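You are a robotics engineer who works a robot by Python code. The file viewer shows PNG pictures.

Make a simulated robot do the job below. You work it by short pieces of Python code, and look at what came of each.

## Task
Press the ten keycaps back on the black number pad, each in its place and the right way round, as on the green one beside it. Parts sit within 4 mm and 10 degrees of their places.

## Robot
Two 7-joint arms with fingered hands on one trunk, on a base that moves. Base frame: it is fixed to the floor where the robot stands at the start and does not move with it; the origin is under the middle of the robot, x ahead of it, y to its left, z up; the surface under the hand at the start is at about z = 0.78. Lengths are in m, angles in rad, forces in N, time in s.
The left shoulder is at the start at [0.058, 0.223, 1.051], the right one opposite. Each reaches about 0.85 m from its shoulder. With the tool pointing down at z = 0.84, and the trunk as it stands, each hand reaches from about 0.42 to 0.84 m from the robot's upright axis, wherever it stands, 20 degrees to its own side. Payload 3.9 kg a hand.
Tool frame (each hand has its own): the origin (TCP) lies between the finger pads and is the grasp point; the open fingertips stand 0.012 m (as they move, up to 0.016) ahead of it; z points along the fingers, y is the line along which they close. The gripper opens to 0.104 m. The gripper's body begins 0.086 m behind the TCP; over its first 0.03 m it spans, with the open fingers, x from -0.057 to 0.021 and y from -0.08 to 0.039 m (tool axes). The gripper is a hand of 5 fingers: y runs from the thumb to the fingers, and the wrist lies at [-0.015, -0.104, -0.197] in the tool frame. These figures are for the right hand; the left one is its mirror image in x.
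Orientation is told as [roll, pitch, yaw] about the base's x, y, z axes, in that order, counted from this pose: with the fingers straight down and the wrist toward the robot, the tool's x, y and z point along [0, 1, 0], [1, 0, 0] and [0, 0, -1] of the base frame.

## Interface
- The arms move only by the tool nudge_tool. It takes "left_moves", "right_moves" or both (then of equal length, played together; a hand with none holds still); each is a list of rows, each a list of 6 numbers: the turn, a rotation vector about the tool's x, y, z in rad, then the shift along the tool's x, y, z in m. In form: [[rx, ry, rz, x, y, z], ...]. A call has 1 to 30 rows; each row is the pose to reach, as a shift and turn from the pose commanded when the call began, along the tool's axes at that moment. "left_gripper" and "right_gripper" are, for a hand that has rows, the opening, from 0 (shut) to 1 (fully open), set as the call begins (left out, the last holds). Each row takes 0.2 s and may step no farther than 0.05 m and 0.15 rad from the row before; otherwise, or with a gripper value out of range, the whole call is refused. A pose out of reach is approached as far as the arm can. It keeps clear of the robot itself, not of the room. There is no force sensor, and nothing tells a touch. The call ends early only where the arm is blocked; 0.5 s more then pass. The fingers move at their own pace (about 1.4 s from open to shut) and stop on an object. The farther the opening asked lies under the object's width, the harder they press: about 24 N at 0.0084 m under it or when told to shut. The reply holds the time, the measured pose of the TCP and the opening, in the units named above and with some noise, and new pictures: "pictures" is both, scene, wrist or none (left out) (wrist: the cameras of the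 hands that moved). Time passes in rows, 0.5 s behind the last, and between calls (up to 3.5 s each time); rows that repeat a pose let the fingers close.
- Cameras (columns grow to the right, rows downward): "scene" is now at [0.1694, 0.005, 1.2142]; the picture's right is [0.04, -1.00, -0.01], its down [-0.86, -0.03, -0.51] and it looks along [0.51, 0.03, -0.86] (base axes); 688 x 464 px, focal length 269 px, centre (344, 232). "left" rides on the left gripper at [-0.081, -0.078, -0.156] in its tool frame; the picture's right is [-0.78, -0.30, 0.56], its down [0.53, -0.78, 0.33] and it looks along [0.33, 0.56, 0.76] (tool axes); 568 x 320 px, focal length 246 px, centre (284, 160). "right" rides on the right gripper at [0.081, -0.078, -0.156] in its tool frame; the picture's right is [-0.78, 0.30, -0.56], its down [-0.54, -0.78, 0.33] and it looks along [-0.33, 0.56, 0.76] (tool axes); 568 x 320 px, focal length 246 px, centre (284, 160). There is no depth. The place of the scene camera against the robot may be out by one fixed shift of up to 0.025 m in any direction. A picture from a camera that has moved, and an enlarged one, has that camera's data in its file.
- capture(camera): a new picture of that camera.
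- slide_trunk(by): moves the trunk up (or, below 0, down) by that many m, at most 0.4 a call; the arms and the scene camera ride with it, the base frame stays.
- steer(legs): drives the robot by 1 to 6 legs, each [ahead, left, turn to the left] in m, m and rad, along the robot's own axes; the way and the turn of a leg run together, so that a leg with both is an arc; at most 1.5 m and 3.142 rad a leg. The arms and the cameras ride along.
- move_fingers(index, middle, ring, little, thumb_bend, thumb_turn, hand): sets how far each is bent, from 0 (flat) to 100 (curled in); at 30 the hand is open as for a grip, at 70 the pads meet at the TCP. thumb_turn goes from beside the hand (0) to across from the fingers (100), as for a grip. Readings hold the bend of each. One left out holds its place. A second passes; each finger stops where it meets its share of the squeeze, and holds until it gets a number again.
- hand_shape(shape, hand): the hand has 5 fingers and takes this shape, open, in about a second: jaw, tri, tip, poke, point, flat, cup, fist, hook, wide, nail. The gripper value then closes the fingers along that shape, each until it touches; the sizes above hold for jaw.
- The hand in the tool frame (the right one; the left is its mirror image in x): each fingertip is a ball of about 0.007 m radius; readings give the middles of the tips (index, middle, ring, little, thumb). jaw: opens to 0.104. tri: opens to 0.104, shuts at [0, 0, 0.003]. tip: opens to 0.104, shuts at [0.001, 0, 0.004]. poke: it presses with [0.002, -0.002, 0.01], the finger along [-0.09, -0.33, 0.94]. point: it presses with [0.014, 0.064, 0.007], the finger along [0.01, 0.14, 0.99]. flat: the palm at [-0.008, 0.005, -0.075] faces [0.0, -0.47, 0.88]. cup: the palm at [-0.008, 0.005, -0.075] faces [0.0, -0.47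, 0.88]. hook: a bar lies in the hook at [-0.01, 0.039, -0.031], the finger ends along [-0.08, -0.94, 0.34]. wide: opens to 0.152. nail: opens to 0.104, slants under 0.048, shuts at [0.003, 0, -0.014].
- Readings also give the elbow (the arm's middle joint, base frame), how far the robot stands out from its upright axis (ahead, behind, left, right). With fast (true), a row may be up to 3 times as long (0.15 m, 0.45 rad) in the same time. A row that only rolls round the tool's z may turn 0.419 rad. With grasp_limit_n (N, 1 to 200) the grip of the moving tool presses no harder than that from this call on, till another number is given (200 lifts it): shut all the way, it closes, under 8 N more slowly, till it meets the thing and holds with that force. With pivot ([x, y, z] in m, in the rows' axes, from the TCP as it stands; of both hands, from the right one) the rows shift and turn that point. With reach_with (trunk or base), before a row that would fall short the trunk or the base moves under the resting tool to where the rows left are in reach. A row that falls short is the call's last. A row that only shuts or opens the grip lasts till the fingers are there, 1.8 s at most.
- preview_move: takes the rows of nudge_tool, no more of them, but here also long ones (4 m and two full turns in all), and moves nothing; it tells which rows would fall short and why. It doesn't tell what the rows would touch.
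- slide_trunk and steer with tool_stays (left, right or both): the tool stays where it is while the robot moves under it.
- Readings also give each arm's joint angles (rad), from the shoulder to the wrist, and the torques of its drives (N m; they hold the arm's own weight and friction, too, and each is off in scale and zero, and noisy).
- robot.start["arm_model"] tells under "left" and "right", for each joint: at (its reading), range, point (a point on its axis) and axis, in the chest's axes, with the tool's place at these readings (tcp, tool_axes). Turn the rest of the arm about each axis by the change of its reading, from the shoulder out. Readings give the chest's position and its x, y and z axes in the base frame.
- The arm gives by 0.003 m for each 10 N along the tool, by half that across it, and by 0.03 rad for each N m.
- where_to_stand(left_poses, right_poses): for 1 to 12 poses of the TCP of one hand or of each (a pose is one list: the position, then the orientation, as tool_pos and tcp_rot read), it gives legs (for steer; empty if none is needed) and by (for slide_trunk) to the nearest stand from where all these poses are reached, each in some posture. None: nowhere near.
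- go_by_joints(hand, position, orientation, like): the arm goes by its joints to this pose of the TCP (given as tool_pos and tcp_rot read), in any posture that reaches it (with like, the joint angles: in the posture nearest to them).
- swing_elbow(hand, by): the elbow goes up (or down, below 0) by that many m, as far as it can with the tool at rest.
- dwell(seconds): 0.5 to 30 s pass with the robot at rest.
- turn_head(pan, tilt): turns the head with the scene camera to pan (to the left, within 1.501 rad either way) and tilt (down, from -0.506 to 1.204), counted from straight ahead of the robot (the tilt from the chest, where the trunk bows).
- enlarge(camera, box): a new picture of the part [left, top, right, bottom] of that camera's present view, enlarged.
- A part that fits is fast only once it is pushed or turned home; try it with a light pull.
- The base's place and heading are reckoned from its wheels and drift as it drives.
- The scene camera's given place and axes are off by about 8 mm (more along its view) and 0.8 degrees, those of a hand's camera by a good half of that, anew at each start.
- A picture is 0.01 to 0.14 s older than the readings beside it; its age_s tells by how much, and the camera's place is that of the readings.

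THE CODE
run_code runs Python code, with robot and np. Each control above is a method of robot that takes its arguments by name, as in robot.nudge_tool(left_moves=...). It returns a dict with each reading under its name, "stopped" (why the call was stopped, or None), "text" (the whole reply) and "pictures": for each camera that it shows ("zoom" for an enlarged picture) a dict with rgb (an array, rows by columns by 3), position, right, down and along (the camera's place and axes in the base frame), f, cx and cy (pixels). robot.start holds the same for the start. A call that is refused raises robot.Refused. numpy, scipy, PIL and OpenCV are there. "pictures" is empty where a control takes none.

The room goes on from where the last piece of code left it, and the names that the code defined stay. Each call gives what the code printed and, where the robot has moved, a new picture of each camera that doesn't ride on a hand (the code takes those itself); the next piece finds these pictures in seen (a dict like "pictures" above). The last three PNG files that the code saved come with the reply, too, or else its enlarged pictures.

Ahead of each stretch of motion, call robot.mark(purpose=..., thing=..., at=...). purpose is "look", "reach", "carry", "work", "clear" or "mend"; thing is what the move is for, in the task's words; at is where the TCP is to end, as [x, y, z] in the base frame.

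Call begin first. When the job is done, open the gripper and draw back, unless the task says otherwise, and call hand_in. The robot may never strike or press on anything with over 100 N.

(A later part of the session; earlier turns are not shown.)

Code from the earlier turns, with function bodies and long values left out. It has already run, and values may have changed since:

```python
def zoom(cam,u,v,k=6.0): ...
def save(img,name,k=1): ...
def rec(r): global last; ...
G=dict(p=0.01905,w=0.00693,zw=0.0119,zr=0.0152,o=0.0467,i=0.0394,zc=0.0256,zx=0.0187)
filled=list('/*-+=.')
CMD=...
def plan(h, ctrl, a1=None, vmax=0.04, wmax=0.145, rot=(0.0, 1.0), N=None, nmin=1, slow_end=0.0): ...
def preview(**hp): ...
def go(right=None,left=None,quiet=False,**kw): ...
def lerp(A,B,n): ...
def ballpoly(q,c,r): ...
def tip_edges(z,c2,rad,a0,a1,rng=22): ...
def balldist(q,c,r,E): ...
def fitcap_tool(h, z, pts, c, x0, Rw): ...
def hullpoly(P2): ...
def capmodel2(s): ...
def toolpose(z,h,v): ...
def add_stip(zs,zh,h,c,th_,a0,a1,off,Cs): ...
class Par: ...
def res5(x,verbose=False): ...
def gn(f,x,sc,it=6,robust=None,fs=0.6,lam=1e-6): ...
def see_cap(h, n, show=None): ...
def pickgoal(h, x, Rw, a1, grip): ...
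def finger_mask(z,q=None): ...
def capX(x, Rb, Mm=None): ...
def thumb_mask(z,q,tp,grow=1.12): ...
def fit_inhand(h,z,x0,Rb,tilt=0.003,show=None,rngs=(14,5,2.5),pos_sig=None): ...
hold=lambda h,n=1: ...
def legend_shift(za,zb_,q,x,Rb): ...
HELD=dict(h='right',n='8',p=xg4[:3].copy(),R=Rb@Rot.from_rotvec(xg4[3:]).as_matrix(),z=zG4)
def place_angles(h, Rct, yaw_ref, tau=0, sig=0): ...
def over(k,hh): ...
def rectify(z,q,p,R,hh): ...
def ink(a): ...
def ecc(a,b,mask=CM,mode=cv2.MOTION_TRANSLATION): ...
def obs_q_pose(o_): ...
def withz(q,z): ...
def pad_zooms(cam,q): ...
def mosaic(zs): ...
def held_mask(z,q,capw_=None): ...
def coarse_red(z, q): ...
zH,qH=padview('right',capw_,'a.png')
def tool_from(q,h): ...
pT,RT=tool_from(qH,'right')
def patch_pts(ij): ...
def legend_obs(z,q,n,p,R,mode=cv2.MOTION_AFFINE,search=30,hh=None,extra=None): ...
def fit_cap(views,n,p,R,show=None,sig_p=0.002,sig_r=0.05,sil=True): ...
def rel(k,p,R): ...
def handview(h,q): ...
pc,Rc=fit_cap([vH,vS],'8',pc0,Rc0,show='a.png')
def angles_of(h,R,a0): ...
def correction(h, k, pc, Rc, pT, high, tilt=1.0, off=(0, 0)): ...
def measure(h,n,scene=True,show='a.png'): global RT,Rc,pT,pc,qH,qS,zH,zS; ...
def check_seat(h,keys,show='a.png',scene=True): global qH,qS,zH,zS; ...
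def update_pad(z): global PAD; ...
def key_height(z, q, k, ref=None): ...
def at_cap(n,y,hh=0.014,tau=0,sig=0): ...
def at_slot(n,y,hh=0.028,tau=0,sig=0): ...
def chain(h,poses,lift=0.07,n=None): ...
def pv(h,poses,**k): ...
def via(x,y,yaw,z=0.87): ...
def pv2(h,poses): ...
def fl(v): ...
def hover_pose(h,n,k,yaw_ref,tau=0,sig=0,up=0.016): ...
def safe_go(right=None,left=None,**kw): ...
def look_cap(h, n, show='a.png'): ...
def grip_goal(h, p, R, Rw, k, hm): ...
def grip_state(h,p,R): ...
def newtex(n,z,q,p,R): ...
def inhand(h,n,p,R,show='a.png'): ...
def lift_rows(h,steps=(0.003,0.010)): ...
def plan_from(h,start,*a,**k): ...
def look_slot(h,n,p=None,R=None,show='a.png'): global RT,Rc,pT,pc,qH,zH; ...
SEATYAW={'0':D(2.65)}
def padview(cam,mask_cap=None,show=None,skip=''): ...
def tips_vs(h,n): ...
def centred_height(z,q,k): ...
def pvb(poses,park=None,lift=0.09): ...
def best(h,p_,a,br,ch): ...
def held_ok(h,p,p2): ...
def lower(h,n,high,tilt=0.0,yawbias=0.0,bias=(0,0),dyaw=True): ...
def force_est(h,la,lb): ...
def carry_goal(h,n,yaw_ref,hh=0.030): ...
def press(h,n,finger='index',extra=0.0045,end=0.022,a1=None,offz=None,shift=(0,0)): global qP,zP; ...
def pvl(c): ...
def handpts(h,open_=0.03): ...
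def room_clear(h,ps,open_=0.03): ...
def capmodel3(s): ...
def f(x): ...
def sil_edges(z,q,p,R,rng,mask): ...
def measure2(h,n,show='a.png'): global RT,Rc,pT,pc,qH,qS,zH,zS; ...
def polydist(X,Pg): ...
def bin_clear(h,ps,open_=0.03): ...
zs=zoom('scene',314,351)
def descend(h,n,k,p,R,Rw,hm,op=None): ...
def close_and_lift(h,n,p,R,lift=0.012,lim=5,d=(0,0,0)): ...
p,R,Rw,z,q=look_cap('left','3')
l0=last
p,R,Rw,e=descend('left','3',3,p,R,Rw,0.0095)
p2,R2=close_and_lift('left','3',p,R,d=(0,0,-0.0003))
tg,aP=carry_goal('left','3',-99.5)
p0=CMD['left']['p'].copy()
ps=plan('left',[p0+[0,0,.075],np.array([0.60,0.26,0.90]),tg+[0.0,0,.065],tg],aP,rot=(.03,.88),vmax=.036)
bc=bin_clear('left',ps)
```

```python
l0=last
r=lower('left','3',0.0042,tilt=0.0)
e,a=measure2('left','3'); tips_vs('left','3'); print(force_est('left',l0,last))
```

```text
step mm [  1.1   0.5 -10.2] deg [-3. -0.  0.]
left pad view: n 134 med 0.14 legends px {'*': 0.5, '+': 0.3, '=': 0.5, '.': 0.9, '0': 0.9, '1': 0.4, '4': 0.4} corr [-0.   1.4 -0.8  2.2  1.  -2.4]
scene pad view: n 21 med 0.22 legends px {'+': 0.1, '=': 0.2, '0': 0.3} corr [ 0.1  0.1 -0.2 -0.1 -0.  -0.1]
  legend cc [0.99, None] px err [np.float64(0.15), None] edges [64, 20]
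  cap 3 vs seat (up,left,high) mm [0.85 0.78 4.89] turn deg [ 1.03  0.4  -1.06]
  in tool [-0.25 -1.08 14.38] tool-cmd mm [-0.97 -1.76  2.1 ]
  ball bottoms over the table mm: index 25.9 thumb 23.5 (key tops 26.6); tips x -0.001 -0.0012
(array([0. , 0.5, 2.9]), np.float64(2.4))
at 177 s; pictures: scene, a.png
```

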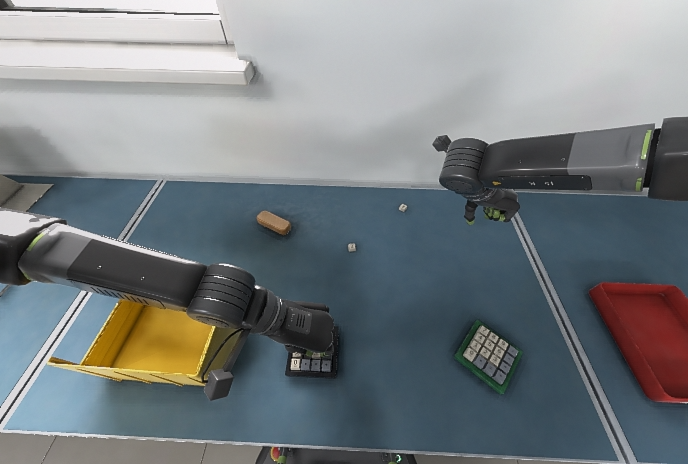

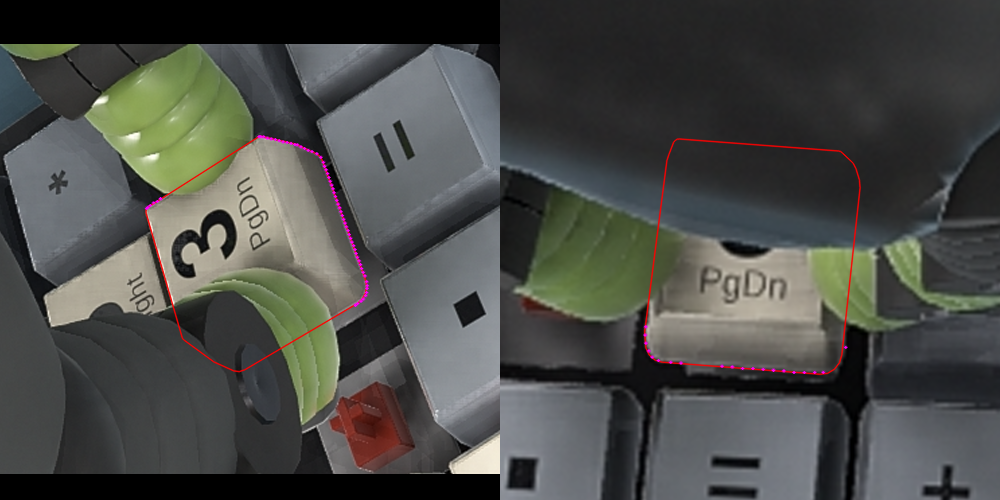

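```python
l0=last
r=lower('left','3',0.0038,dyaw=False)
e,a=measure2('left','3'); tips_vs('left','3'); print(force_est('left',l0,last))
```

```text
step mm [-1.  -0.6 -1.1] deg [0. 0. 0.]
left pad view: n 131 med 0.18 legends px {'*': 0.6, '+': 0.3, '=': 0.4, '.': 0.7, '0': 1.2, '1': 0.4, '4': 0.4} corr [ 0.1  1.1  0.5  4.1  1.2 -1.1]
scene pad view: n 17 med 0.18 legends px {'+': 0.2, '=': 0.2, '0': 0.4} corr [ 0.1  0.1 -0.2 -0.1 -0.  -0.2]
  legend cc [0.991, None] px err [np.float64(0.4), None] edges [54, 24]
  cap 3 vs seat (up,left,high) mm [0.09 0.02 4.65] turn deg [ 1.29  1.01 -1.37]
  in tool [-0.29 -1.27 14.49] tool-cmd mm [-0.88 -1.96  3.07]
  ball bottoms over the table mm: index 25.8 thumb 23.3 (key tops 26.6); tips x -0.001 -0.0012
(array([1.3, 0.6, 0.8]), np.float64(-0.2))
at 177 s; pictures: scene, a.png
```

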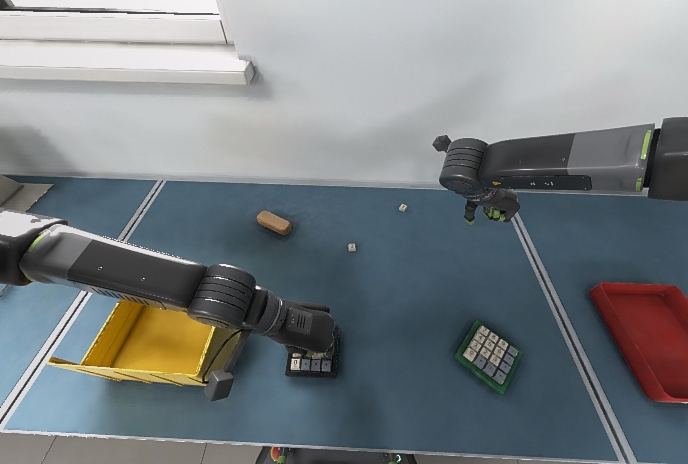

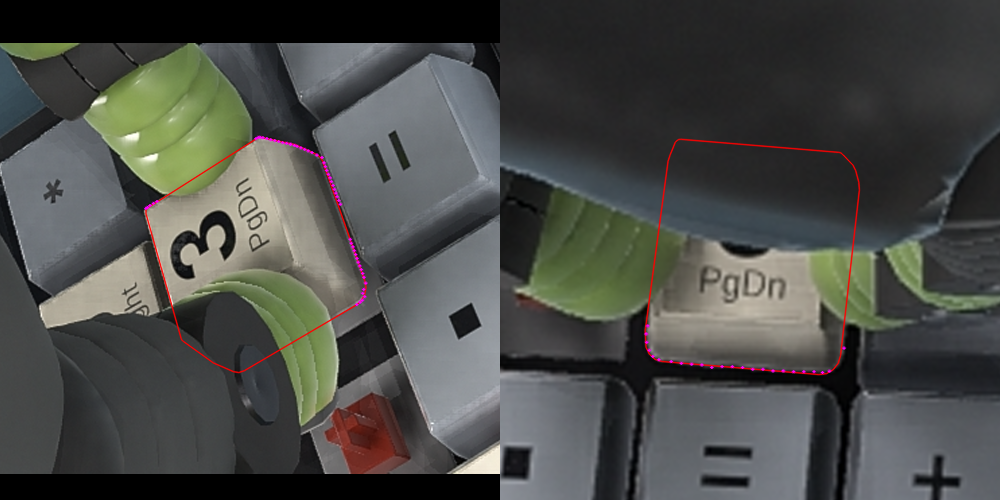

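```python
r=go(left=hold('left',1),left_gripper=0.18)
e,a=look_slot('left','3',over('3',G['zb']+0.0015),Rc); tips_vs('left','3')
print((pT-CMD['left']['p'])*1000)
```

```text
left t 178.7 rows 1 cmd [0.3467 0.1963 0.8126] [-100.8   -0.     3. ] err mm [-0.7 -2.   2.2] mrad [-2.  3.  1.] gap 0.0199 tips [-0.0007, 0.0161, 0.0033] [-0.0011, -0.0175, 0.0039] 
   q [1.443, 0.764, -2.063, 2.295, 0.974, -0.518, 0.113] chest [0.0845, 0.1954, 1.1722]
left pad view: n 98 med 0.17 legends px {'*': 0.5, '+': 0.2, '=': 0.4, '.': 0.6, '0': 1.2, '1': 0.4, '4': 0.4} corr [ 0.2  1.1  0.5  4.   1.  -1.3]
  legend cc [0.993] px err [np.float64(0.24)] edges [65]
  cap 3 vs seat (up,left,high) mm [-0.67  0.72  2.35] turn deg [ 0.9   0.04 -1.72]
  if centred along the ray: [-0.02 -0.02  0.95]
  ball bottoms over the table mm: index 25.6 thumb 21.8 (key tops 26.6); tips x -0.0007 -0.0011
[-1.2529 -2.0762  2.5591]
at 179 s; pictures: scene, a.png
```

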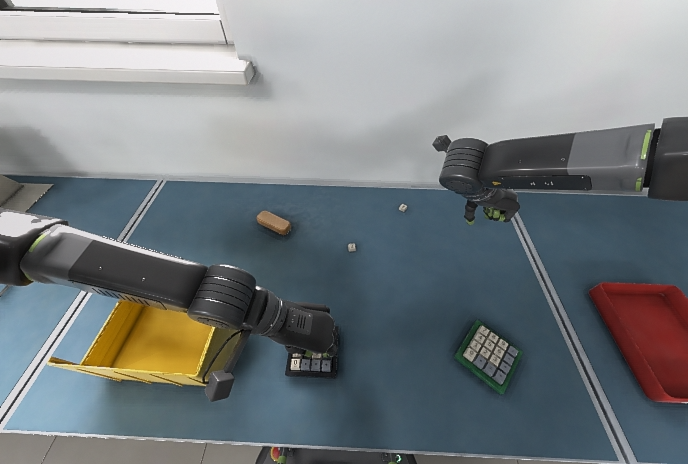

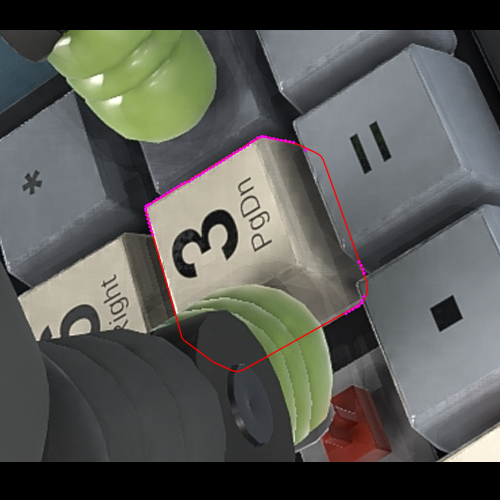

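```python
press('left','3',finger='index',extra=0.0045,offz=0.0020,shift=(0,0.0))
e,a=look_slot('left','3',over('3',G['zb']),Rc)
SEATYAW['3']=a[2]; print(centred_height(zH,qH,'3'))
```

```text
left pad view: n 167 med 0.26 legends px {'+': 0.3, '=': 0.6, '.': 0.7, '8': 0.2, '0': 1.1, '1': 0.4, '4': 0.3} corr [ 0.2 -0.  -1.   1.9  2.   0.3]
  pressing: tip over the bottomed top (up,left,high) mm [-0.1  0.8 -0.6] arm gave mm 3.8 force (array([ 0.7, -0.3,  6.9]), np.float64(6.9)) [-0.0022  0.0029  0.0041] [ 0.0008 -0.0078  0.0042]
left pad view: n 172 med 0.17 legends px {'-': 0.3, '+': 0.2, '=': 0.5, '.': 0.7, '8': 0.3, '0': 0.9, '1': 0.6, '4': 0.2} corr [ 0.7  1.  -0.2  2.4  2.3 -0.5]
  legend cc [0.994] px err [np.float64(0.12)] edges [102]
  cap 3 vs seat (up,left,high) mm [ 0.2  -0.13 -0.36] turn deg [ 0.34 -0.24 -1.78]
  if centred along the ray: [ 0.06  0.05 -0.01]
(np.float64(0.01), -1.9, 0.1, 0.99)
at 184 s; pictures: scene, c.png, a.png
```

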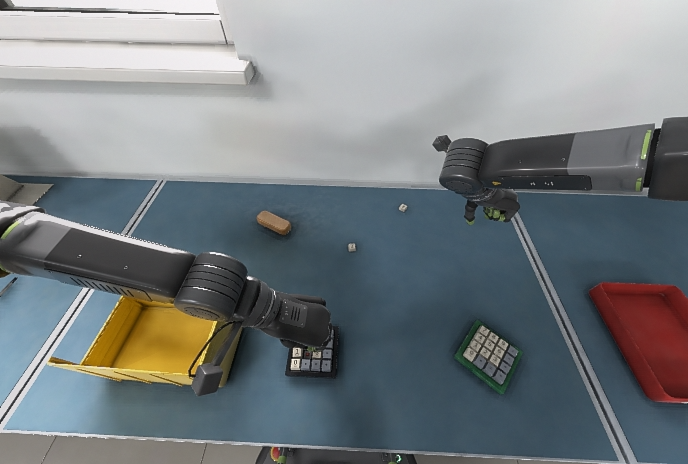

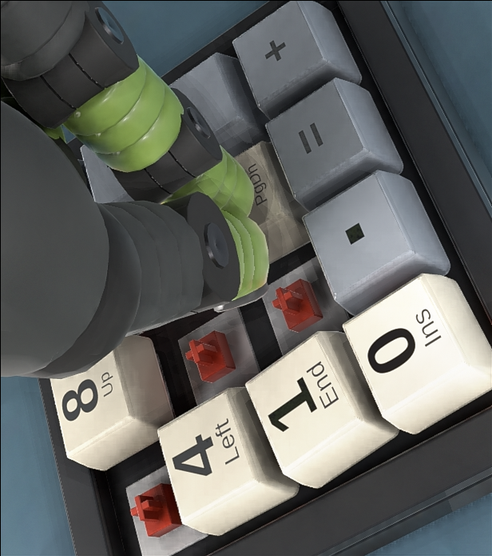

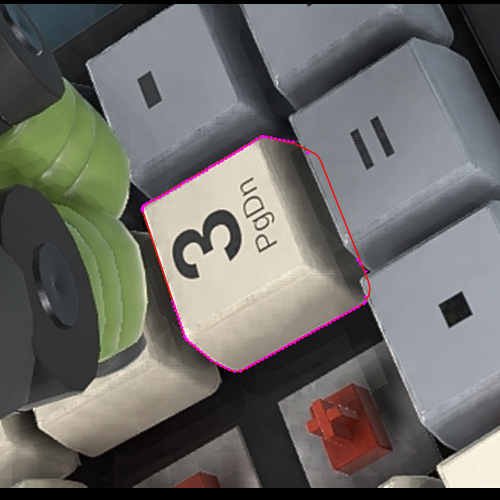

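```python
filled.append('3')
```

```text
at 184 s; pictures: none, as the robot has not moved
```

```python
print('L5 k0'); pv('left',[at_cap('5',-154,tau=-15,sig=3),at_slot('5',-9.5,tau=-15,sig=3)])
print('L5 k2'); pv('left',[at_cap('5',26,tau=22,sig=0),at_slot('5',-189.5,tau=22,sig=0)])
print('L5 k2+'); pv('left',[at_cap('5',26,tau=22,sig=0),at_slot('5',170.5,tau=22,sig=0)])
print('L5 k3'); pv('left',[at_cap('5',-244,tau=0,sig=0),at_slot('5',-99.5,tau=0,sig=0)])
print('L5 k1'); pv('left',[at_cap('5',-64,tau=0,sig=0),at_slot('5',80.5,tau=25,sig=0)])
print('L2 k3'); pv('left',[at_cap('2',46.6),at_slot('2',-99.5)])
for y,t,s in ((-154,-15,3),(-154,-20,3),(26,22,0),(-244,0,0),(-244,0,-10),(-64,0,0),(-64,0,10),(-64,-15,0)):
    print('left',y,t,s,bin_clear('left',[at_cap('5',y,tau=t,sig=s)]))
for y,t,s in ((26,-15,0),(26,-20,0),(-154,20,3),(-244,0,0),(116,0,0),(-64,0,0)):
    print('right',y,t,s,bin_clear('right',[at_cap('5',y,tau=t,sig=s)]))
```

```text
L5 k0
7 left hand would fall short: row 6, 7 (row 6: joint 4 at its end (1 is at the shoulder); short by 0.026 m and 0.559 rad; another posture of the arm reaches the last pose; with reach_with the robot looks for a place from which the rows are in reach)
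L5 k2
10 left hand would fall short: row 1, 2, 3, 6, 7, 8, 9 (row 1: joint 4 at its end (1 is at the shoulder); short by 0.015 m and 0.262 rad; another posture of the arm reaches the last pose; with reach_with the robot looks for a place from which the rows are in reach)
L5 k2+
8 left hand would fall short: row 1, 2, 3, 6, 7, 8 (row 1: joint 4 at its end (1 is at the shoulder); short by 0.015 m and 0.262 rad; another posture of the arm reaches the last pose; with reach_with the robot looks for a place from which the rows are in reach)
L5 k3
8 every row is in reach
L5 k1
7 left hand would fall short: row 4 (row 4: joint 4 at its end (1 is at the shoulder); short by 0.02 m and 0.227 rad; another posture of the arm reaches the last pose; with reach_with the robot looks for a place from which the rows are in reach)
L2 k3
8 left hand would fall short: row 3, 4, 5 (row 3: the arm would meet the other arm; short by 0.113 m and 0.646 rad; another posture of the arm reaches the last pose; with reach_with the robot looks for a place from which the rows are in reach)
left -154 -15 3 [0.016]
left -154 -20 3 [0.016]
left 26 22 0 [0.01]
left -244 0 0 [-0.006]
left -244 0 -10 [-0.017]
left -64 0 0 [-0.019]
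left -64 0 10 [-0.028]
left -64 -15 0 [-0.025]
right 26 -15 0 [0.017]
right 26 -20 0 [0.016]
right -154 20 3 [0.003]
right -244 0 0 [0.003]
right 116 0 0 [0.003]
right -64 0 0 [-0.026]
at 184 s; pictures: scene
```

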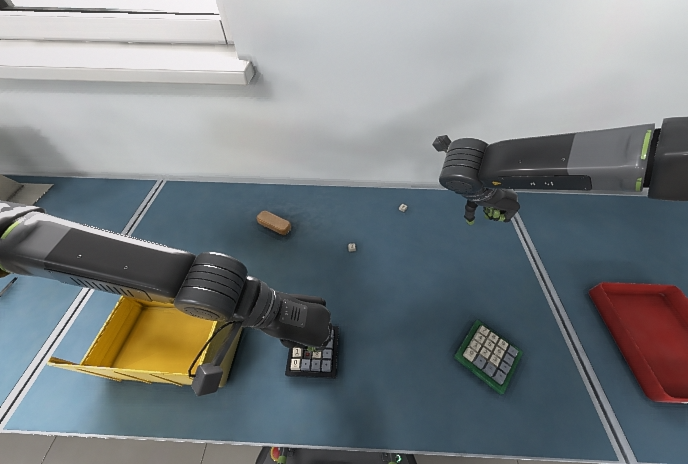

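```python
def pvboth(h,poses,pk,lift=0.09):
    o='left' if h=='right' else 'right'; c=chain(h,poses,lift=lift)
    rr=lerp((CMD[o]['p']+[0,0,.03],CMD[o]['a']),pk,2); rr=rr+[pk]*(len(c)-2)
    try: t=preview(**{h:c,o:rr})
    except Exception as e: t=str(e)
    print(len(c),' / '.join(l[:420] for l in t.split('\n') if 'fingertips' not in l))
pkL=via(0.50,0.46,-110,z=0.97); pkR=via(0.48,-0.40,-60,z=0.90)
print('R2k2'); pvboth('right',[at_cap('2',-43.5,sig=3),at_slot('2',-189.5,sig=3)],pkL)
print('R2k3'); pvboth('right',[at_cap('2',46.6,sig=0),at_slot('2',-99.5,sig=0)],pkL)
print('R2k2,R7k2'); pvboth('right',[at_cap('2',-43.5,sig=3),at_slot('2',-189.5,sig=3),at_cap('7',-1,sig=3),at_slot('7',-189.5,sig=3)],pkL)
print('R2k2,R7k3'); pvboth('right',[at_cap('2',-43.5,sig=3),at_slot('2',-189.5,sig=3),at_cap('7',89,sig=3),at_slot('7',-99.5,sig=3)],pkL)
print('R2k2,R7k1'); pvboth('right',[at_cap('2',-43.5,sig=3),at_slot('2',-189.5,sig=3),at_cap('7',-91,sig=3),at_slot('7',-279.5,sig=3)],pkL)
print('L2k2'); pvboth('left',[at_cap('2',-43.5,sig=3),at_slot('2',-189.5,sig=3)],pkR)
print('L2k2,L7k2'); pvboth('left',[at_cap('2',-43.5,sig=3),at_slot('2',-189.5,sig=3),at_cap('7',-1,sig=3),at_slot('7',-189.5,sig=3)],pkR)
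print('L2k2,L7k3'); pvboth('left',[at_cap('2',-43.5,sig=3),at_slot('2',-189.5,sig=3),at_cap('7',-271,sig=3),at_slot('7',-99.5,sig=3)],pkR)
print('L5k3'); pvboth('left',[at_cap('5',-244,tau=-18),at_slot('5',-99.5,tau=-18)],pkR)
for t in (-10,-15,-20,-25): print(t,bin_clear('left',[at_cap('5',-244,tau=t,sig=2)]))
```

```text
R2k2
7 every row is in reach
R2k3
8 right hand would fall short: row 3, 4, 5 (row 3: joint 7 at its end (1 is at the shoulder); short by 0.036 m and 0.436 rad; the last pose is in reach with the trunk moved by -0.1 m; with reach_with the robot looks for a place from which the rows are in reach)
R2k2,R7k2
17 every row is in reach
R2k2,R7k3
19 right hand would fall short: row 13, 14, 15 (row 13: joint 3, 5 at its end (1 is at the shoulder); short by 0.025 m and 0.401 rad; no clear posture reaches the last pose from here; it does with the base -0.1 m ahead and 0.0 to the left; it does with the tool turned by [0.087, 0.524, -0.035] rad about the base axes; with reach_with the robot looks for a place from which the rows are in reach)
R2k2,R7k1
15 every row is in reach
L2k2
7 left hand would fall short: row 3 (row 3: joint 2 at its end (1 is at the shoulder); short by 0.057 m and 0.0 rad; another posture of the arm reaches the last pose; with reach_with the robot looks for a place from which the rows are in reach)
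L2k2,L7k2
17 left hand would fall short: row 3 (row 3: joint 2 at its end (1 is at the shoulder); short by 0.057 m and 0.0 rad; another posture of the arm reaches the last pose; with reach_with the robot looks for a place from which the rows are in reach)
L2k2,L7k3
15 left hand would fall short: row 3, 9, 10, 11 (row 3: joint 2 at its end (1 is at the shoulder); short by 0.057 m and 0.0 rad; another posture of the arm reaches the last pose; with reach_with the robot looks for a place from which the rows are in reach)
L5k3
8 every row is in reach
-10 [0.003]
-15 [0.005]
-20 [0.007]
-25 [0.009]
at 184 s; pictures: scene
```

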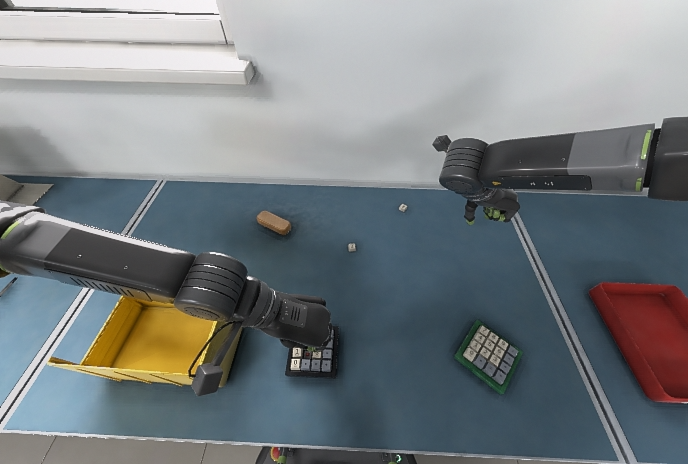

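```python
p0=CMD['left']['p'].copy(); pkL=np.array([0.57,0.46,0.95])
psL=plan('left',[p0+[0.01,0,0.08],np.array([0.52,0.28,0.96]),pkL],np.radians([-115,0,3]),rot=(.1,.95))
hp_,ha=hover_pose('right','2',2,-43.5,tau=0,sig=3); print(hp_,np.degrees(ha))
psR=plan('right',[np.array([0.66,-0.12,0.885]),hp_+[0,0,.06],hp_],ha,rot=(.05,.9),N=len(psL))
bc=bin_clear('left',psL); print(len(psL),bc,room_clear('left',psL),room_clear('right',psR))
assert bc.min()>0.035
robot.mark(purpose='reach',thing='keycap 2',at=fl(hp_-[0,0,0.016]))
r=safe_go(left=psL,right=psR,right_gripper=0.28)
p,R,Rw,z,q=look_cap('right','2'); newtex('2',z,q,p,R); e=grip_state('right',p,R)
print('cap world',np.array(last['right_tool_pos'])+Rw@p,np.degrees(np.arctan2(*(Rw@R[:,0])[[1,0]])))
zs=zoom('scene',314,351); update_pad(zs); save(zs['rgb'],'b.png',1)
```

```text
[ 0.7161 -0.0711  0.8093] [-43.4488   0.       3.    ]
12 [0.076 0.08  0.083 0.071 0.044 0.034 0.053 0.061 0.072 0.08  0.083 0.083] (np.float64(0.241), np.float64(0.196)) (np.float64(0.069), np.float64(0.225))
Traceback (most recent call last):
  File "code120", line 6, in <module>
    assert bc.min()>0.035
           ^^^^^^^^^^^^^^
AssertionError
at 184 s; pictures: none, as the robot has not moved
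```

```python
psL=plan('left',[p0+[0.01,0,0.095],np.array([0.53,0.27,0.97]),pkL],np.radians([-115,0,3]),rot=(.1,.95))
psR=plan('right',[np.array([0.66,-0.12,0.885]),hp_+[0,0,.06],hp_],ha,rot=(.05,.9),N=len(psL))
bc=bin_clear('left',psL); print(len(psL),bc,room_clear('left',psL),room_clear('right',psR))
assert bc.min()>0.035
robot.mark(purpose='reach',thing='keycap 2',at=fl(hp_-[0,0,0.016]))
r=safe_go(left=psL,right=psR,right_gripper=0.28)
p,R,Rw,z,q=look_cap('right','2'); newtex('2',z,q,p,R); e=grip_state('right',p,R)
print('cap world',np.array(last['right_tool_pos'])+Rw@p,np.degrees(np.arctan2(*(Rw@R[:,0])[[1,0]])))
zs=zoom('scene',314,351); update_pad(zs); save(zs['rgb'],'b.png',1)
```

```text
12 [0.076 0.084 0.089 0.078 0.052 0.044 0.06  0.068 0.077 0.082 0.083 0.083] (np.float64(0.241), np.float64(0.196)) (np.float64(0.069), np.float64(0.225))
right t 187.4 rows 12 cmd [ 0.7161 -0.0711  0.8093] [-43.4   0.    3. ] err mm [-2.6 -1.1  0.3] mrad [-4.  3. -3.] gap 0.029 tips [0.0, 0.0219, 0.0035] [-0.0011, -0.0223, 0.0029] 
   q [1.585, 0.237, -2.154, 1.093, -2.108, 1.061, -1.335] chest [0.0855, 0.1966, 1.1715]
left t 187.4 rows 12 cmd [0.57 0.46 0.95] [-115.    0.    3.] err mm [-0.1 -1.6  1.1] mrad [ 1.  2. -2.] gap 0.0001 tips [-0.0021, 0.0035, 0.0042] [0.0008, -0.006, 0.0029] 
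   q [1.733, 1.152, -1.822, 1.475, 2.335, -1.445, -1.63] chest [0.0855, 0.1966, 1.1715]
in tool mm [ 0.64 -2.76 29.19] turn deg (cap axes) [ 0.02 -0.    0.19] n 169 med 0.08
  expected [ 0.6 -3.3 29.1] legend cc 0.99
  pads middle in cap axes mm [-1.41  0.12 25.65]
cap world [ 0.713  -0.071   0.7803] 136.7454771800687
pad moved mm [0.09 0.  ] deg 0.04 med 0.12
at 187 s; pictures: scene, a.png, b.png
```

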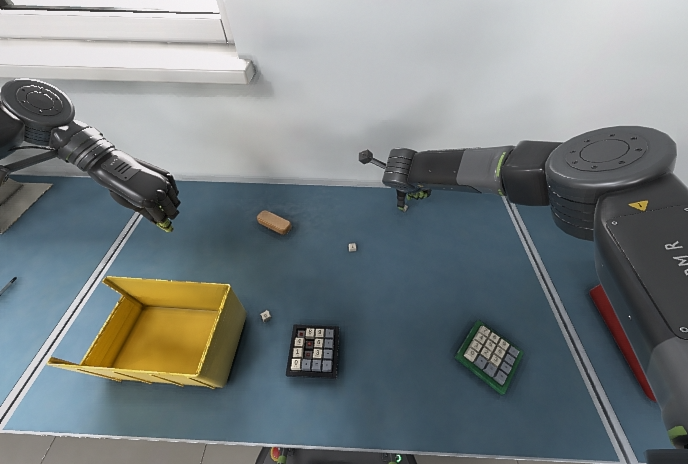

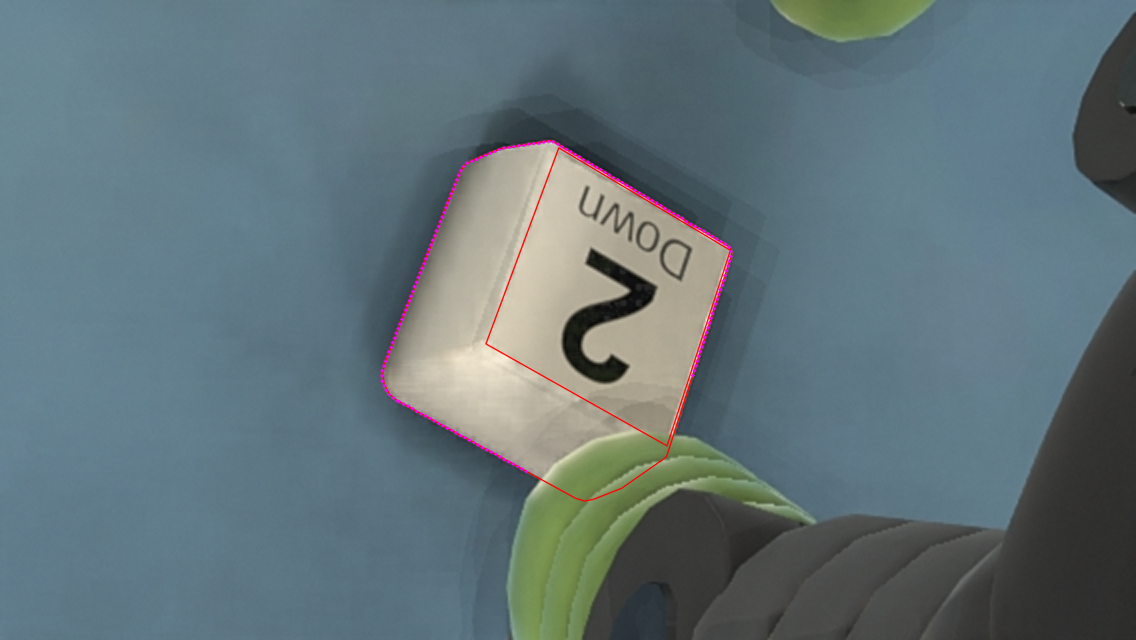

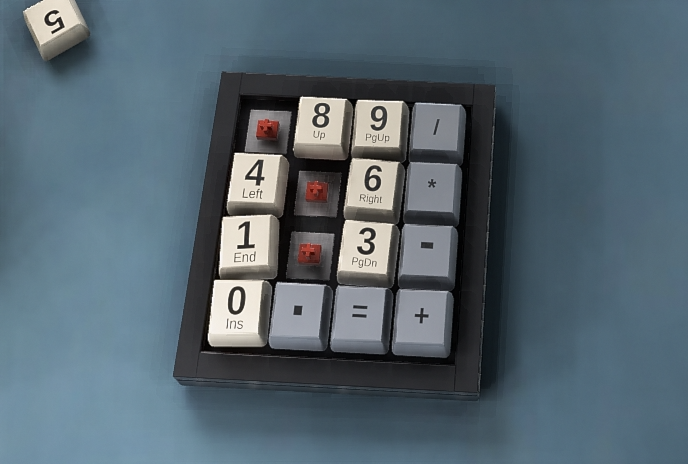

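```python
l0=last
p,R,Rw,e=descend('right','2',2,p,R,Rw,0.0095,op=0.21); print(force_est('right',l0,last))
```

```text
right t 188.6 rows 4 cmd [ 0.7152 -0.0701  0.7932] [-43.1   0.    3. ] err mm [-3.6 -1.8 -1.2] mrad [-4.  3. -1.] gap 0.0232 tips [0.0009, 0.0182, 0.0042] [0.001, -0.0185, 0.0025] 
   q [1.553, 0.227, -2.162, 1.073, -2.128, 1.04, -1.325] chest [0.0855, 0.1966, 1.1715]
in tool mm [ 0.98 -0.22 13.27] turn deg (cap axes) [-0.    0.01 -0.61] n 151 med 0.09
  expected [ 1.6 -0.8 11.6] legend cc 0.991
  pads middle in cap axes mm [0.29 0.54 9.62]
(array([-0.8,  0.5,  1.1]), np.float64(0.3))
at 189 s; pictures: scene, a.png
```

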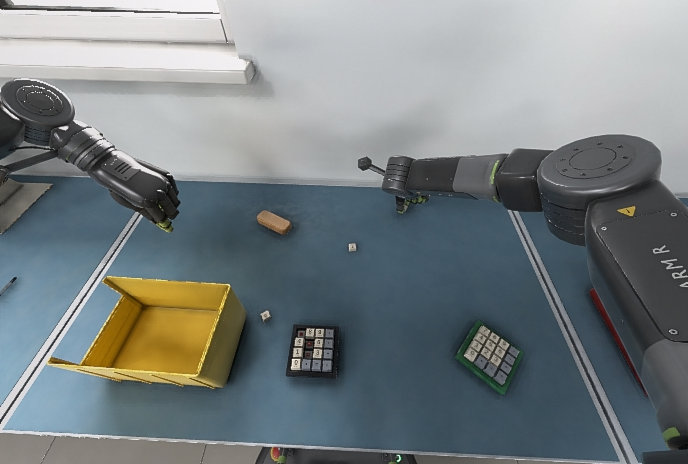

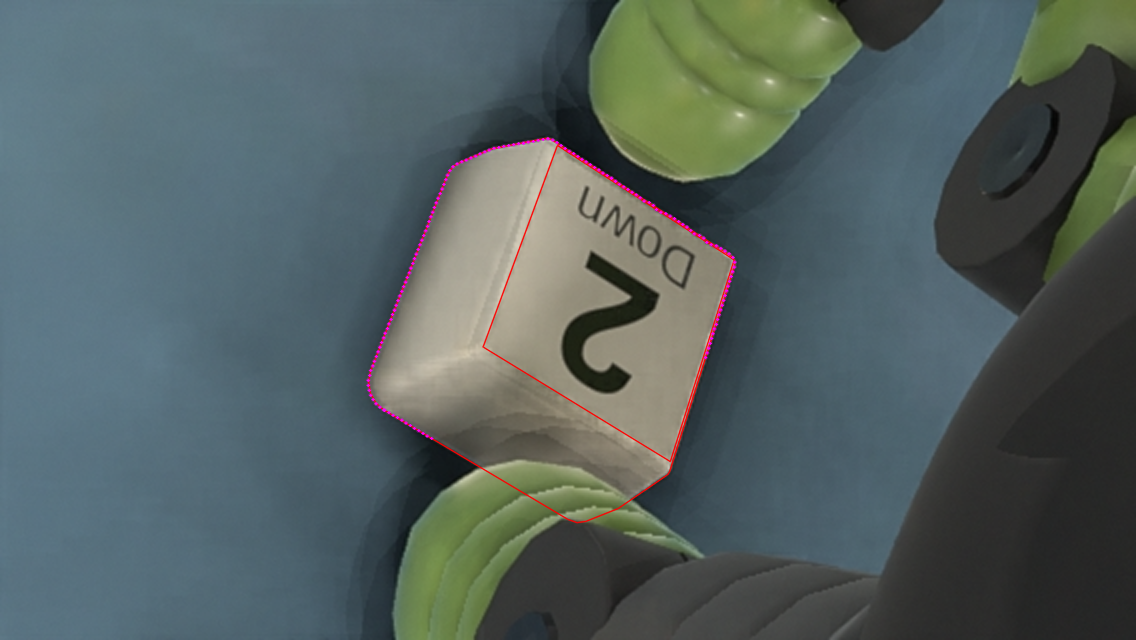

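```python
p2,R2=close_and_lift('right','2',p,R); print(held_ok('right',p,p2),HELD['n'],HELD['p'])
```

```text
closed: gap 0.012 [0.0005, 0.0118, 0.0044] [-0.0001, -0.0137, 0.0028] [65.0, 97.0, 99.0, 100.0, 65.0, 100.0]
  legend cc [0.988] px err [np.float64(0.06)] edges [86]
  in tool [ 1.7  -1.1  13.31] turned deg [0.  0.4 0.8] lean [-0.2  0.3]
  pads middle in cap axes mm [-0.66  1.26  9.7 ]
lifted: gap 0.0119 [0.0005, 0.0118, 0.0044] [0.0001, -0.0155, 0.0031] [66.0, 100.0, 100.0, 100.0, 65.0, 100.0]
  legend cc [0.987] px err [np.float64(0.14)] edges [90]
  in tool [ 1.82 -1.19 13.33] turned deg [-0.1  0.4 -0.3] lean [-0.7  0.6]
  pads middle in cap axes mm [-0.83  1.36  9.72]
True 2 [ 0.0018 -0.0012  0.0133]
at 191 s; pictures: scene, b.png, c.png
```

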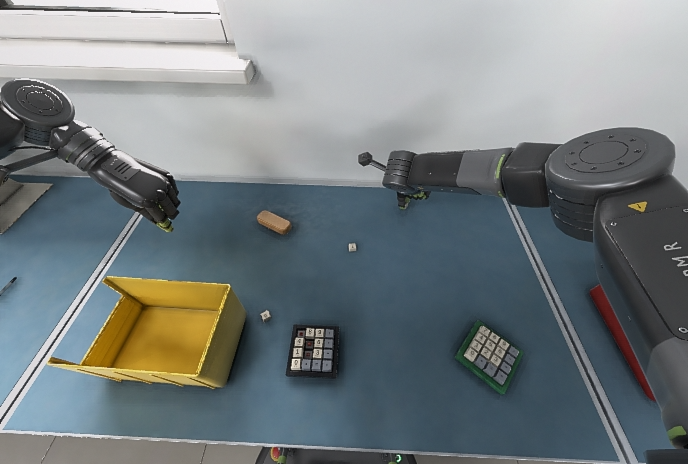

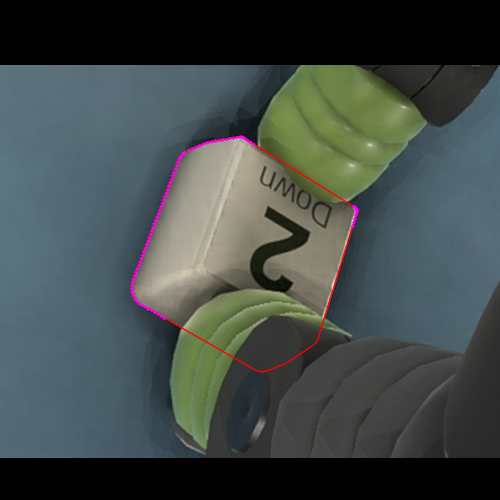

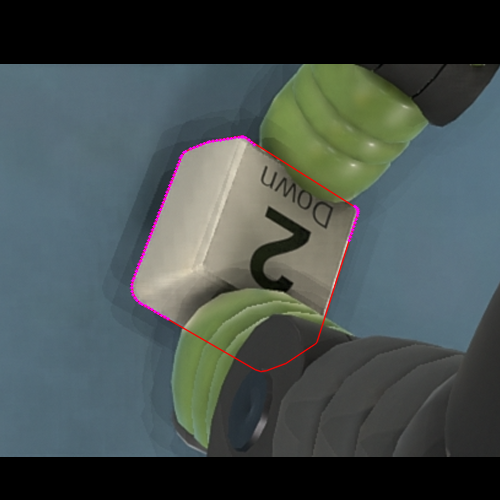

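```python
tg,aP=carry_goal('right','2',-189.5,hh=0.031); p0=CMD['right']['p'].copy(); print(tg,np.degrees(aP))
ps=plan('right',[p0+[0,0,.06],np.array([0.52,0.05,0.875]),tg+[0.0,0,.055],tg],aP,rot=(.03,.88),vmax=.036)
bc=bin_clear('right',ps); print(bc,room_clear('right',ps)); print(np.array([p for p,a in ps]).round(3)[[0,3,6,9,12,15,-3,-2,-1]])
assert bc.min()>0.035
robot.mark(purpose='carry',thing='keycap 2',at=fl(tg-[0,0,0.009]))
r=safe_go(right=ps)
e,a=measure2('right','2'); tips_vs('right','2')
```

```text
[0.3517 0.2166 0.8229] [-189.3102    0.        3.    ]
[0.33  0.327 0.323 0.309 0.287 0.267 0.248 0.23  0.215 0.202 0.19  0.173 0.153 0.135 0.12  0.108 0.1   0.095 0.095 0.082 0.08 ] (np.float64(0.072), np.float64(0.16))
[[ 0.714 -0.069  0.812]
 [ 0.69  -0.054  0.836]
 [ 0.632 -0.014  0.854]
 [ 0.558  0.042  0.864]
 [ 0.48   0.104  0.866]
 [ 0.411  0.162  0.86 ]
 [ 0.365  0.204  0.845]
 [ 0.353  0.215  0.83 ]
 [ 0.352  0.217  0.823]]
right t 195.9 rows 21 cmd [0.3517 0.2166 0.8229] [-189.3    0.     3. ] err mm [-3.   0.6  2.1] mrad [-6.  8.  2.] gap 0.0119 tips [0.0005, 0.0118, 0.0044] [0.0001, -0.0134, 0.003] 
   q [1.429, 0.026, -1.854, 1.569, -1.035, 1.346, 1.405] chest [0.0857, 0.1975, 1.1693]
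right pad view: n 138 med 0.08 legends px {'/': 0.4, '*': 0.1, '-': 0.1, '+': 0.2, '=': 0.3, '8': 0.8, '6': 0.4, '9': 0.4, '3': 0.7} corr [ 0.9 -0.8  0.3 -1.3 -3.6 -1.5]
scene pad view: n 19 med 0.46 legends px {'/': 0.1, '*': 0.1, '-': 0.1, '+': 0.3, '=': 0.3, '6': 0.3, '9': 0.2, '3': 0.3} corr [ 0.   0.1  0.1 -0.1 -0.2 -0.1]
  legend cc [0.985, None] px err [np.float64(0.34), None] edges [78, 28]
  cap 2 vs seat (up,left,high) mm [-0.33 -0.29 14.36] turn deg [-1.15  0.94  0.19]
  in tool [ 1.71 -1.08 14.11] tool-cmd mm [-3.35 -1.34  2.07]
  ball bottoms over the table mm: index 34.1 thumb 32.7 (key tops 26.6); tips x 0.0005 0.0001
at 196 s; pictures: scene, a.png
```

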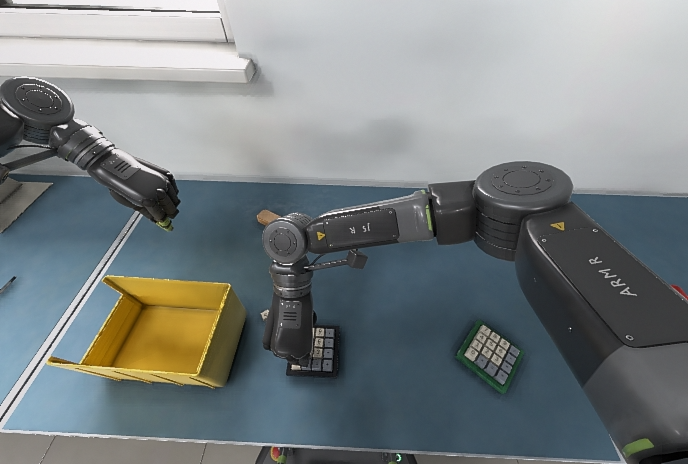

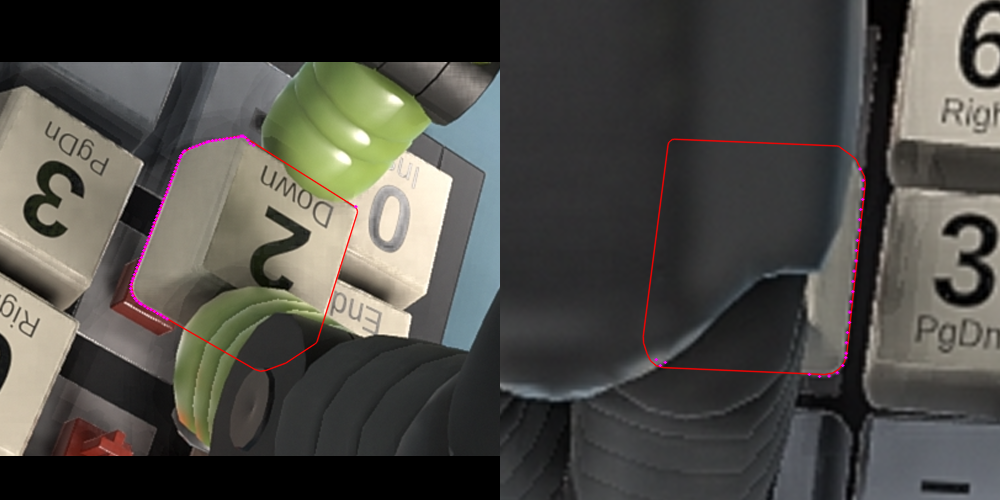

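```python
l0=last
r=lower('right','2',0.0060,dyaw=False)
e,a=measure2('right','2'); tips_vs('right','2'); print(force_est('right',l0,last))
```

```text
step mm [ 0.4  0.2 -8.4] deg [0. 0. 0.]
right pad view: n 121 med 0.13 legends px {'/': 0.5, '*': 0.1, '-': 0.1, '+': 0.2, '=': 0.3, '8': 0.8, '6': 0.4, '9': 0.4, '3': 0.7} corr [ 0.4 -0.9 -0.7 -1.5 -3.6 -1. ]
scene pad view: n 11 med 0.22 legends px {'/': 0.1, '*': 0.0, '-': 0.1, '+': 0.2, '=': 0.2, '6': 0.4, '9': 0.3, '3': 0.1} corr [ 0.1  0.2  0.3 -0.1 -0.  -0.2]
  legend cc [0.985, None] px err [np.float64(0.26), None] edges [77, 25]
  cap 2 vs seat (up,left,high) mm [ 0.45 -0.03  7.28] turn deg [-1.28  1.35  0.36]
  in tool [ 1.7  -1.   14.19] tool-cmd mm [-2.83 -1.47  3.43]
  ball bottoms over the table mm: index 27.1 thumb 25.7 (key tops 26.6); tips x 0.0005 0.0001
(array([ 0.5, -0.7,  0.6]), np.float64(0.0))
at 197 s; pictures: scene, a.png
```

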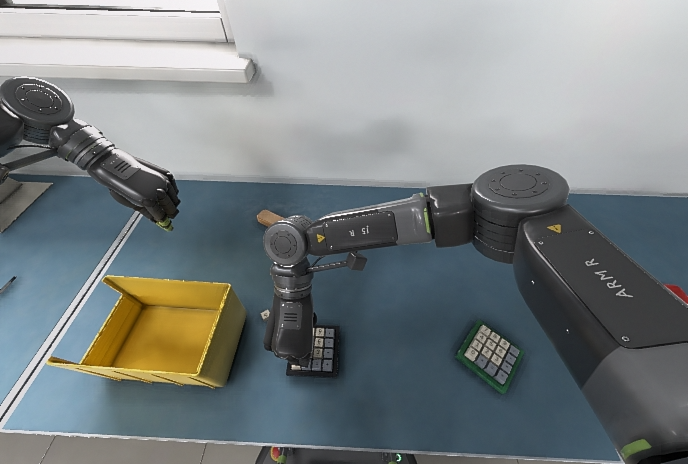

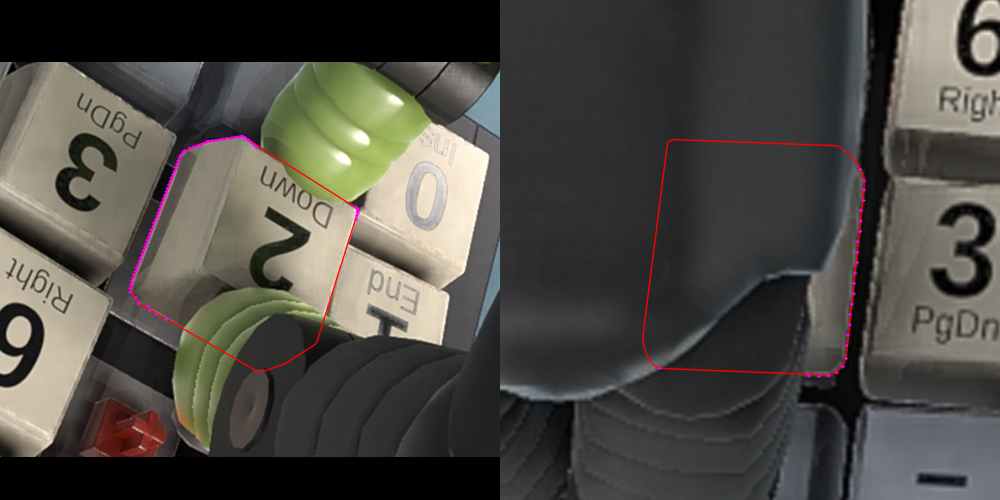

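```python
l0=last
r=lower('right','2',0.0060,dyaw=False)
e,a=measure2('right','2'); tips_vs('right','2'); print(force_est('right',l0,last))
```

```text
step mm [-0.4  0.1 -1.3] deg [0. 0. 0.]
right pad view: n 104 med 0.11 legends px {'/': 0.5, '*': 0.1, '-': 0.1, '+': 0.2, '=': 0.3, '8': 0.8, '6': 0.4, '9': 0.4, '3': 0.7} corr [-0.4 -0.6 -0.6 -1.9 -3.6 -1.5]
scene pad view: n 12 med 0.76 legends px {'/': 0.1, '*': 0.1, '-': 0.2, '+': 0.3, '=': 0.3, '6': 0.3, '9': 0.2, '3': 0.3} corr [ 0.1  0.1  0.1 -0.1 -0.2 -0.2]
  legend cc [0.983, None] px err [np.float64(0.25), None] edges [82, 23]
  cap 2 vs seat (up,left,high) mm [ 0.37 -0.15  5.25] turn deg [-1.12  1.3   0.33]
  in tool [ 1.69 -1.06 14.14] tool-cmd mm [-2.56 -1.67  2.63]
  ball bottoms over the table mm: index 25.1 thumb 23.9 (key tops 26.6); tips x 0.0005 0.0001
(array([-0.1,  0.1,  0.6]), np.float64(0.7))
at 198 s; pictures: scene, a.png
```

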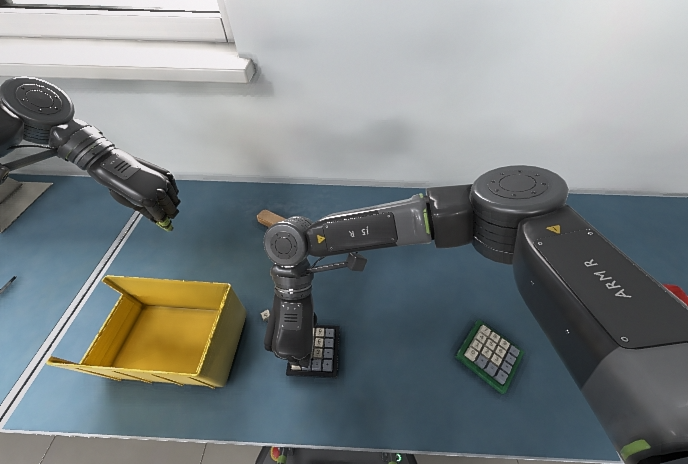

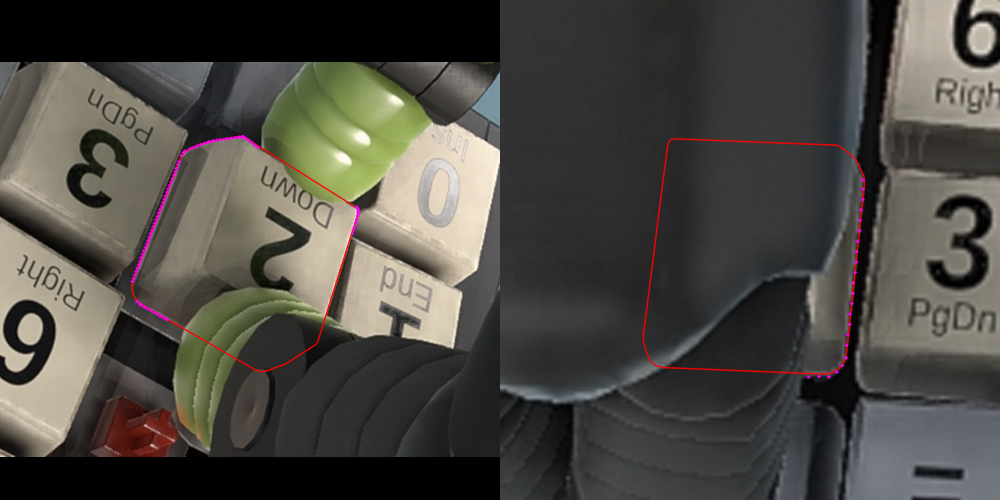

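```python
r=go(right=hold('right',1),right_gripper=0.18)
e,a=look_slot('right','2',over('2',G['zb']+0.0015),Rc); tips_vs('right','2')
print((pT-CMD['right']['p'])*1000)
```

```text
right t 198.8 rows 1 cmd [0.3517 0.2169 0.8133] [-189.3    0.     3. ] err mm [-1.6 -1.   2.2] mrad [-7.  9.  2.] gap 0.0182 tips [-0.0001, 0.0149, 0.0041] [-0.0001, -0.0168, 0.0032] 
   q [1.414, 0.021, -1.864, 1.552, -1.045, 1.34, 1.391] chest [0.0856, 0.1975, 1.1693]
right pad view: n 91 med 0.1 legends px {'/': 0.5, '*': 0.1, '-': 0.1, '+': 0.2, '=': 0.4, '8': 0.8, '6': 0.4, '9': 0.4, '3': 0.7} corr [-0.5 -0.7 -0.5 -2.  -3.7 -1.4]
  legend cc [0.99] px err [np.float64(0.11)] edges [79]
  cap 2 vs seat (up,left,high) mm [ 0.12 -0.39  1.62] turn deg [-0.12 -0.51  0.69]
  if centred along the ray: [-0.14 -0.16  1.1 ]
  ball bottoms over the table mm: index 25.6 thumb 23.3 (key tops 26.6); tips x -0.0001 -0.0001
[-2.547  -1.7402  2.7223]
at 199 s; pictures: scene, a.png
```

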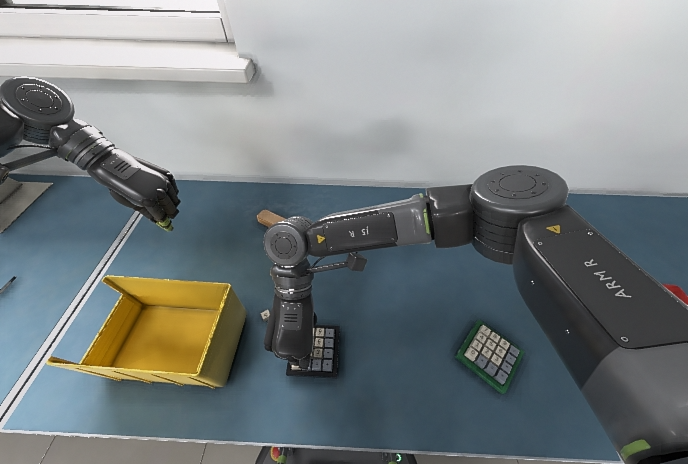

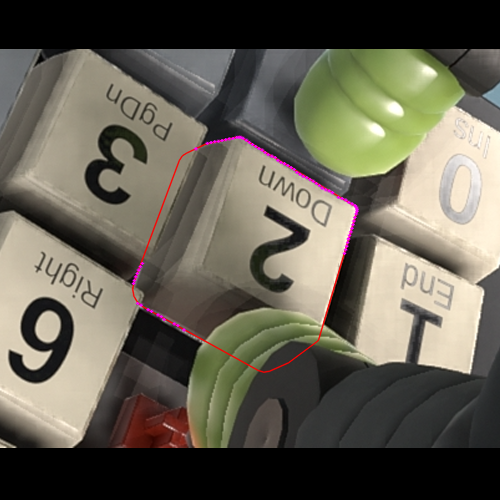

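```python
press('right','2',finger='index',extra=0.0045,offz=0.0024,shift=(0,0.0))
e,a=look_slot('right','2',over('2',G['zb']),Rc)
SEATYAW['2']=a[2]; print(centred_height(zH,qH,'2'))
```

```text
right pad view: n 110 med 0.11 legends px {'/': 0.5, '*': 0.1, '-': 0.1, '+': 0.1, '=': 0.3, '8': 0.7, '6': 0.4, '9': 0.4, '4': 1.1, '3': 0.7} corr [ 0.7 -0.7 -0.4 -2.7 -3.3  1.1]
  pressing: tip over the bottomed top (up,left,high) mm [-1.8  1.1  0.8] arm gave mm 5.0 force (array([-0.9, -2.7, 13.2]), np.float64(12.9)) [0.0019 0.0031 0.0038] [ 0.     -0.0065  0.0024]
right pad view: n 106 med 0.11 legends px {'/': 0.4, '*': 0.1, '-': 0.1, '+': 0.2, '=': 0.4, '8': 0.8, '6': 0.4, '9': 0.3, '4': 1.0, '3': 0.6} corr [-0.6 -2.  -1.7 -0.8 -3.6 -0.6]
  legend cc [0.998] px err [np.float64(0.05)] edges [110]
  cap 2 vs seat (up,left,high) mm [ 0.14 -0.12  0.18] turn deg [-0.05 -0.39  0.87]
  if centred along the ray: [ 0.    0.   -0.14]
(np.float64(-0.03), 1.0, 0.3, 1.0)
at 204 s; pictures: scene, c.png, a.png
```

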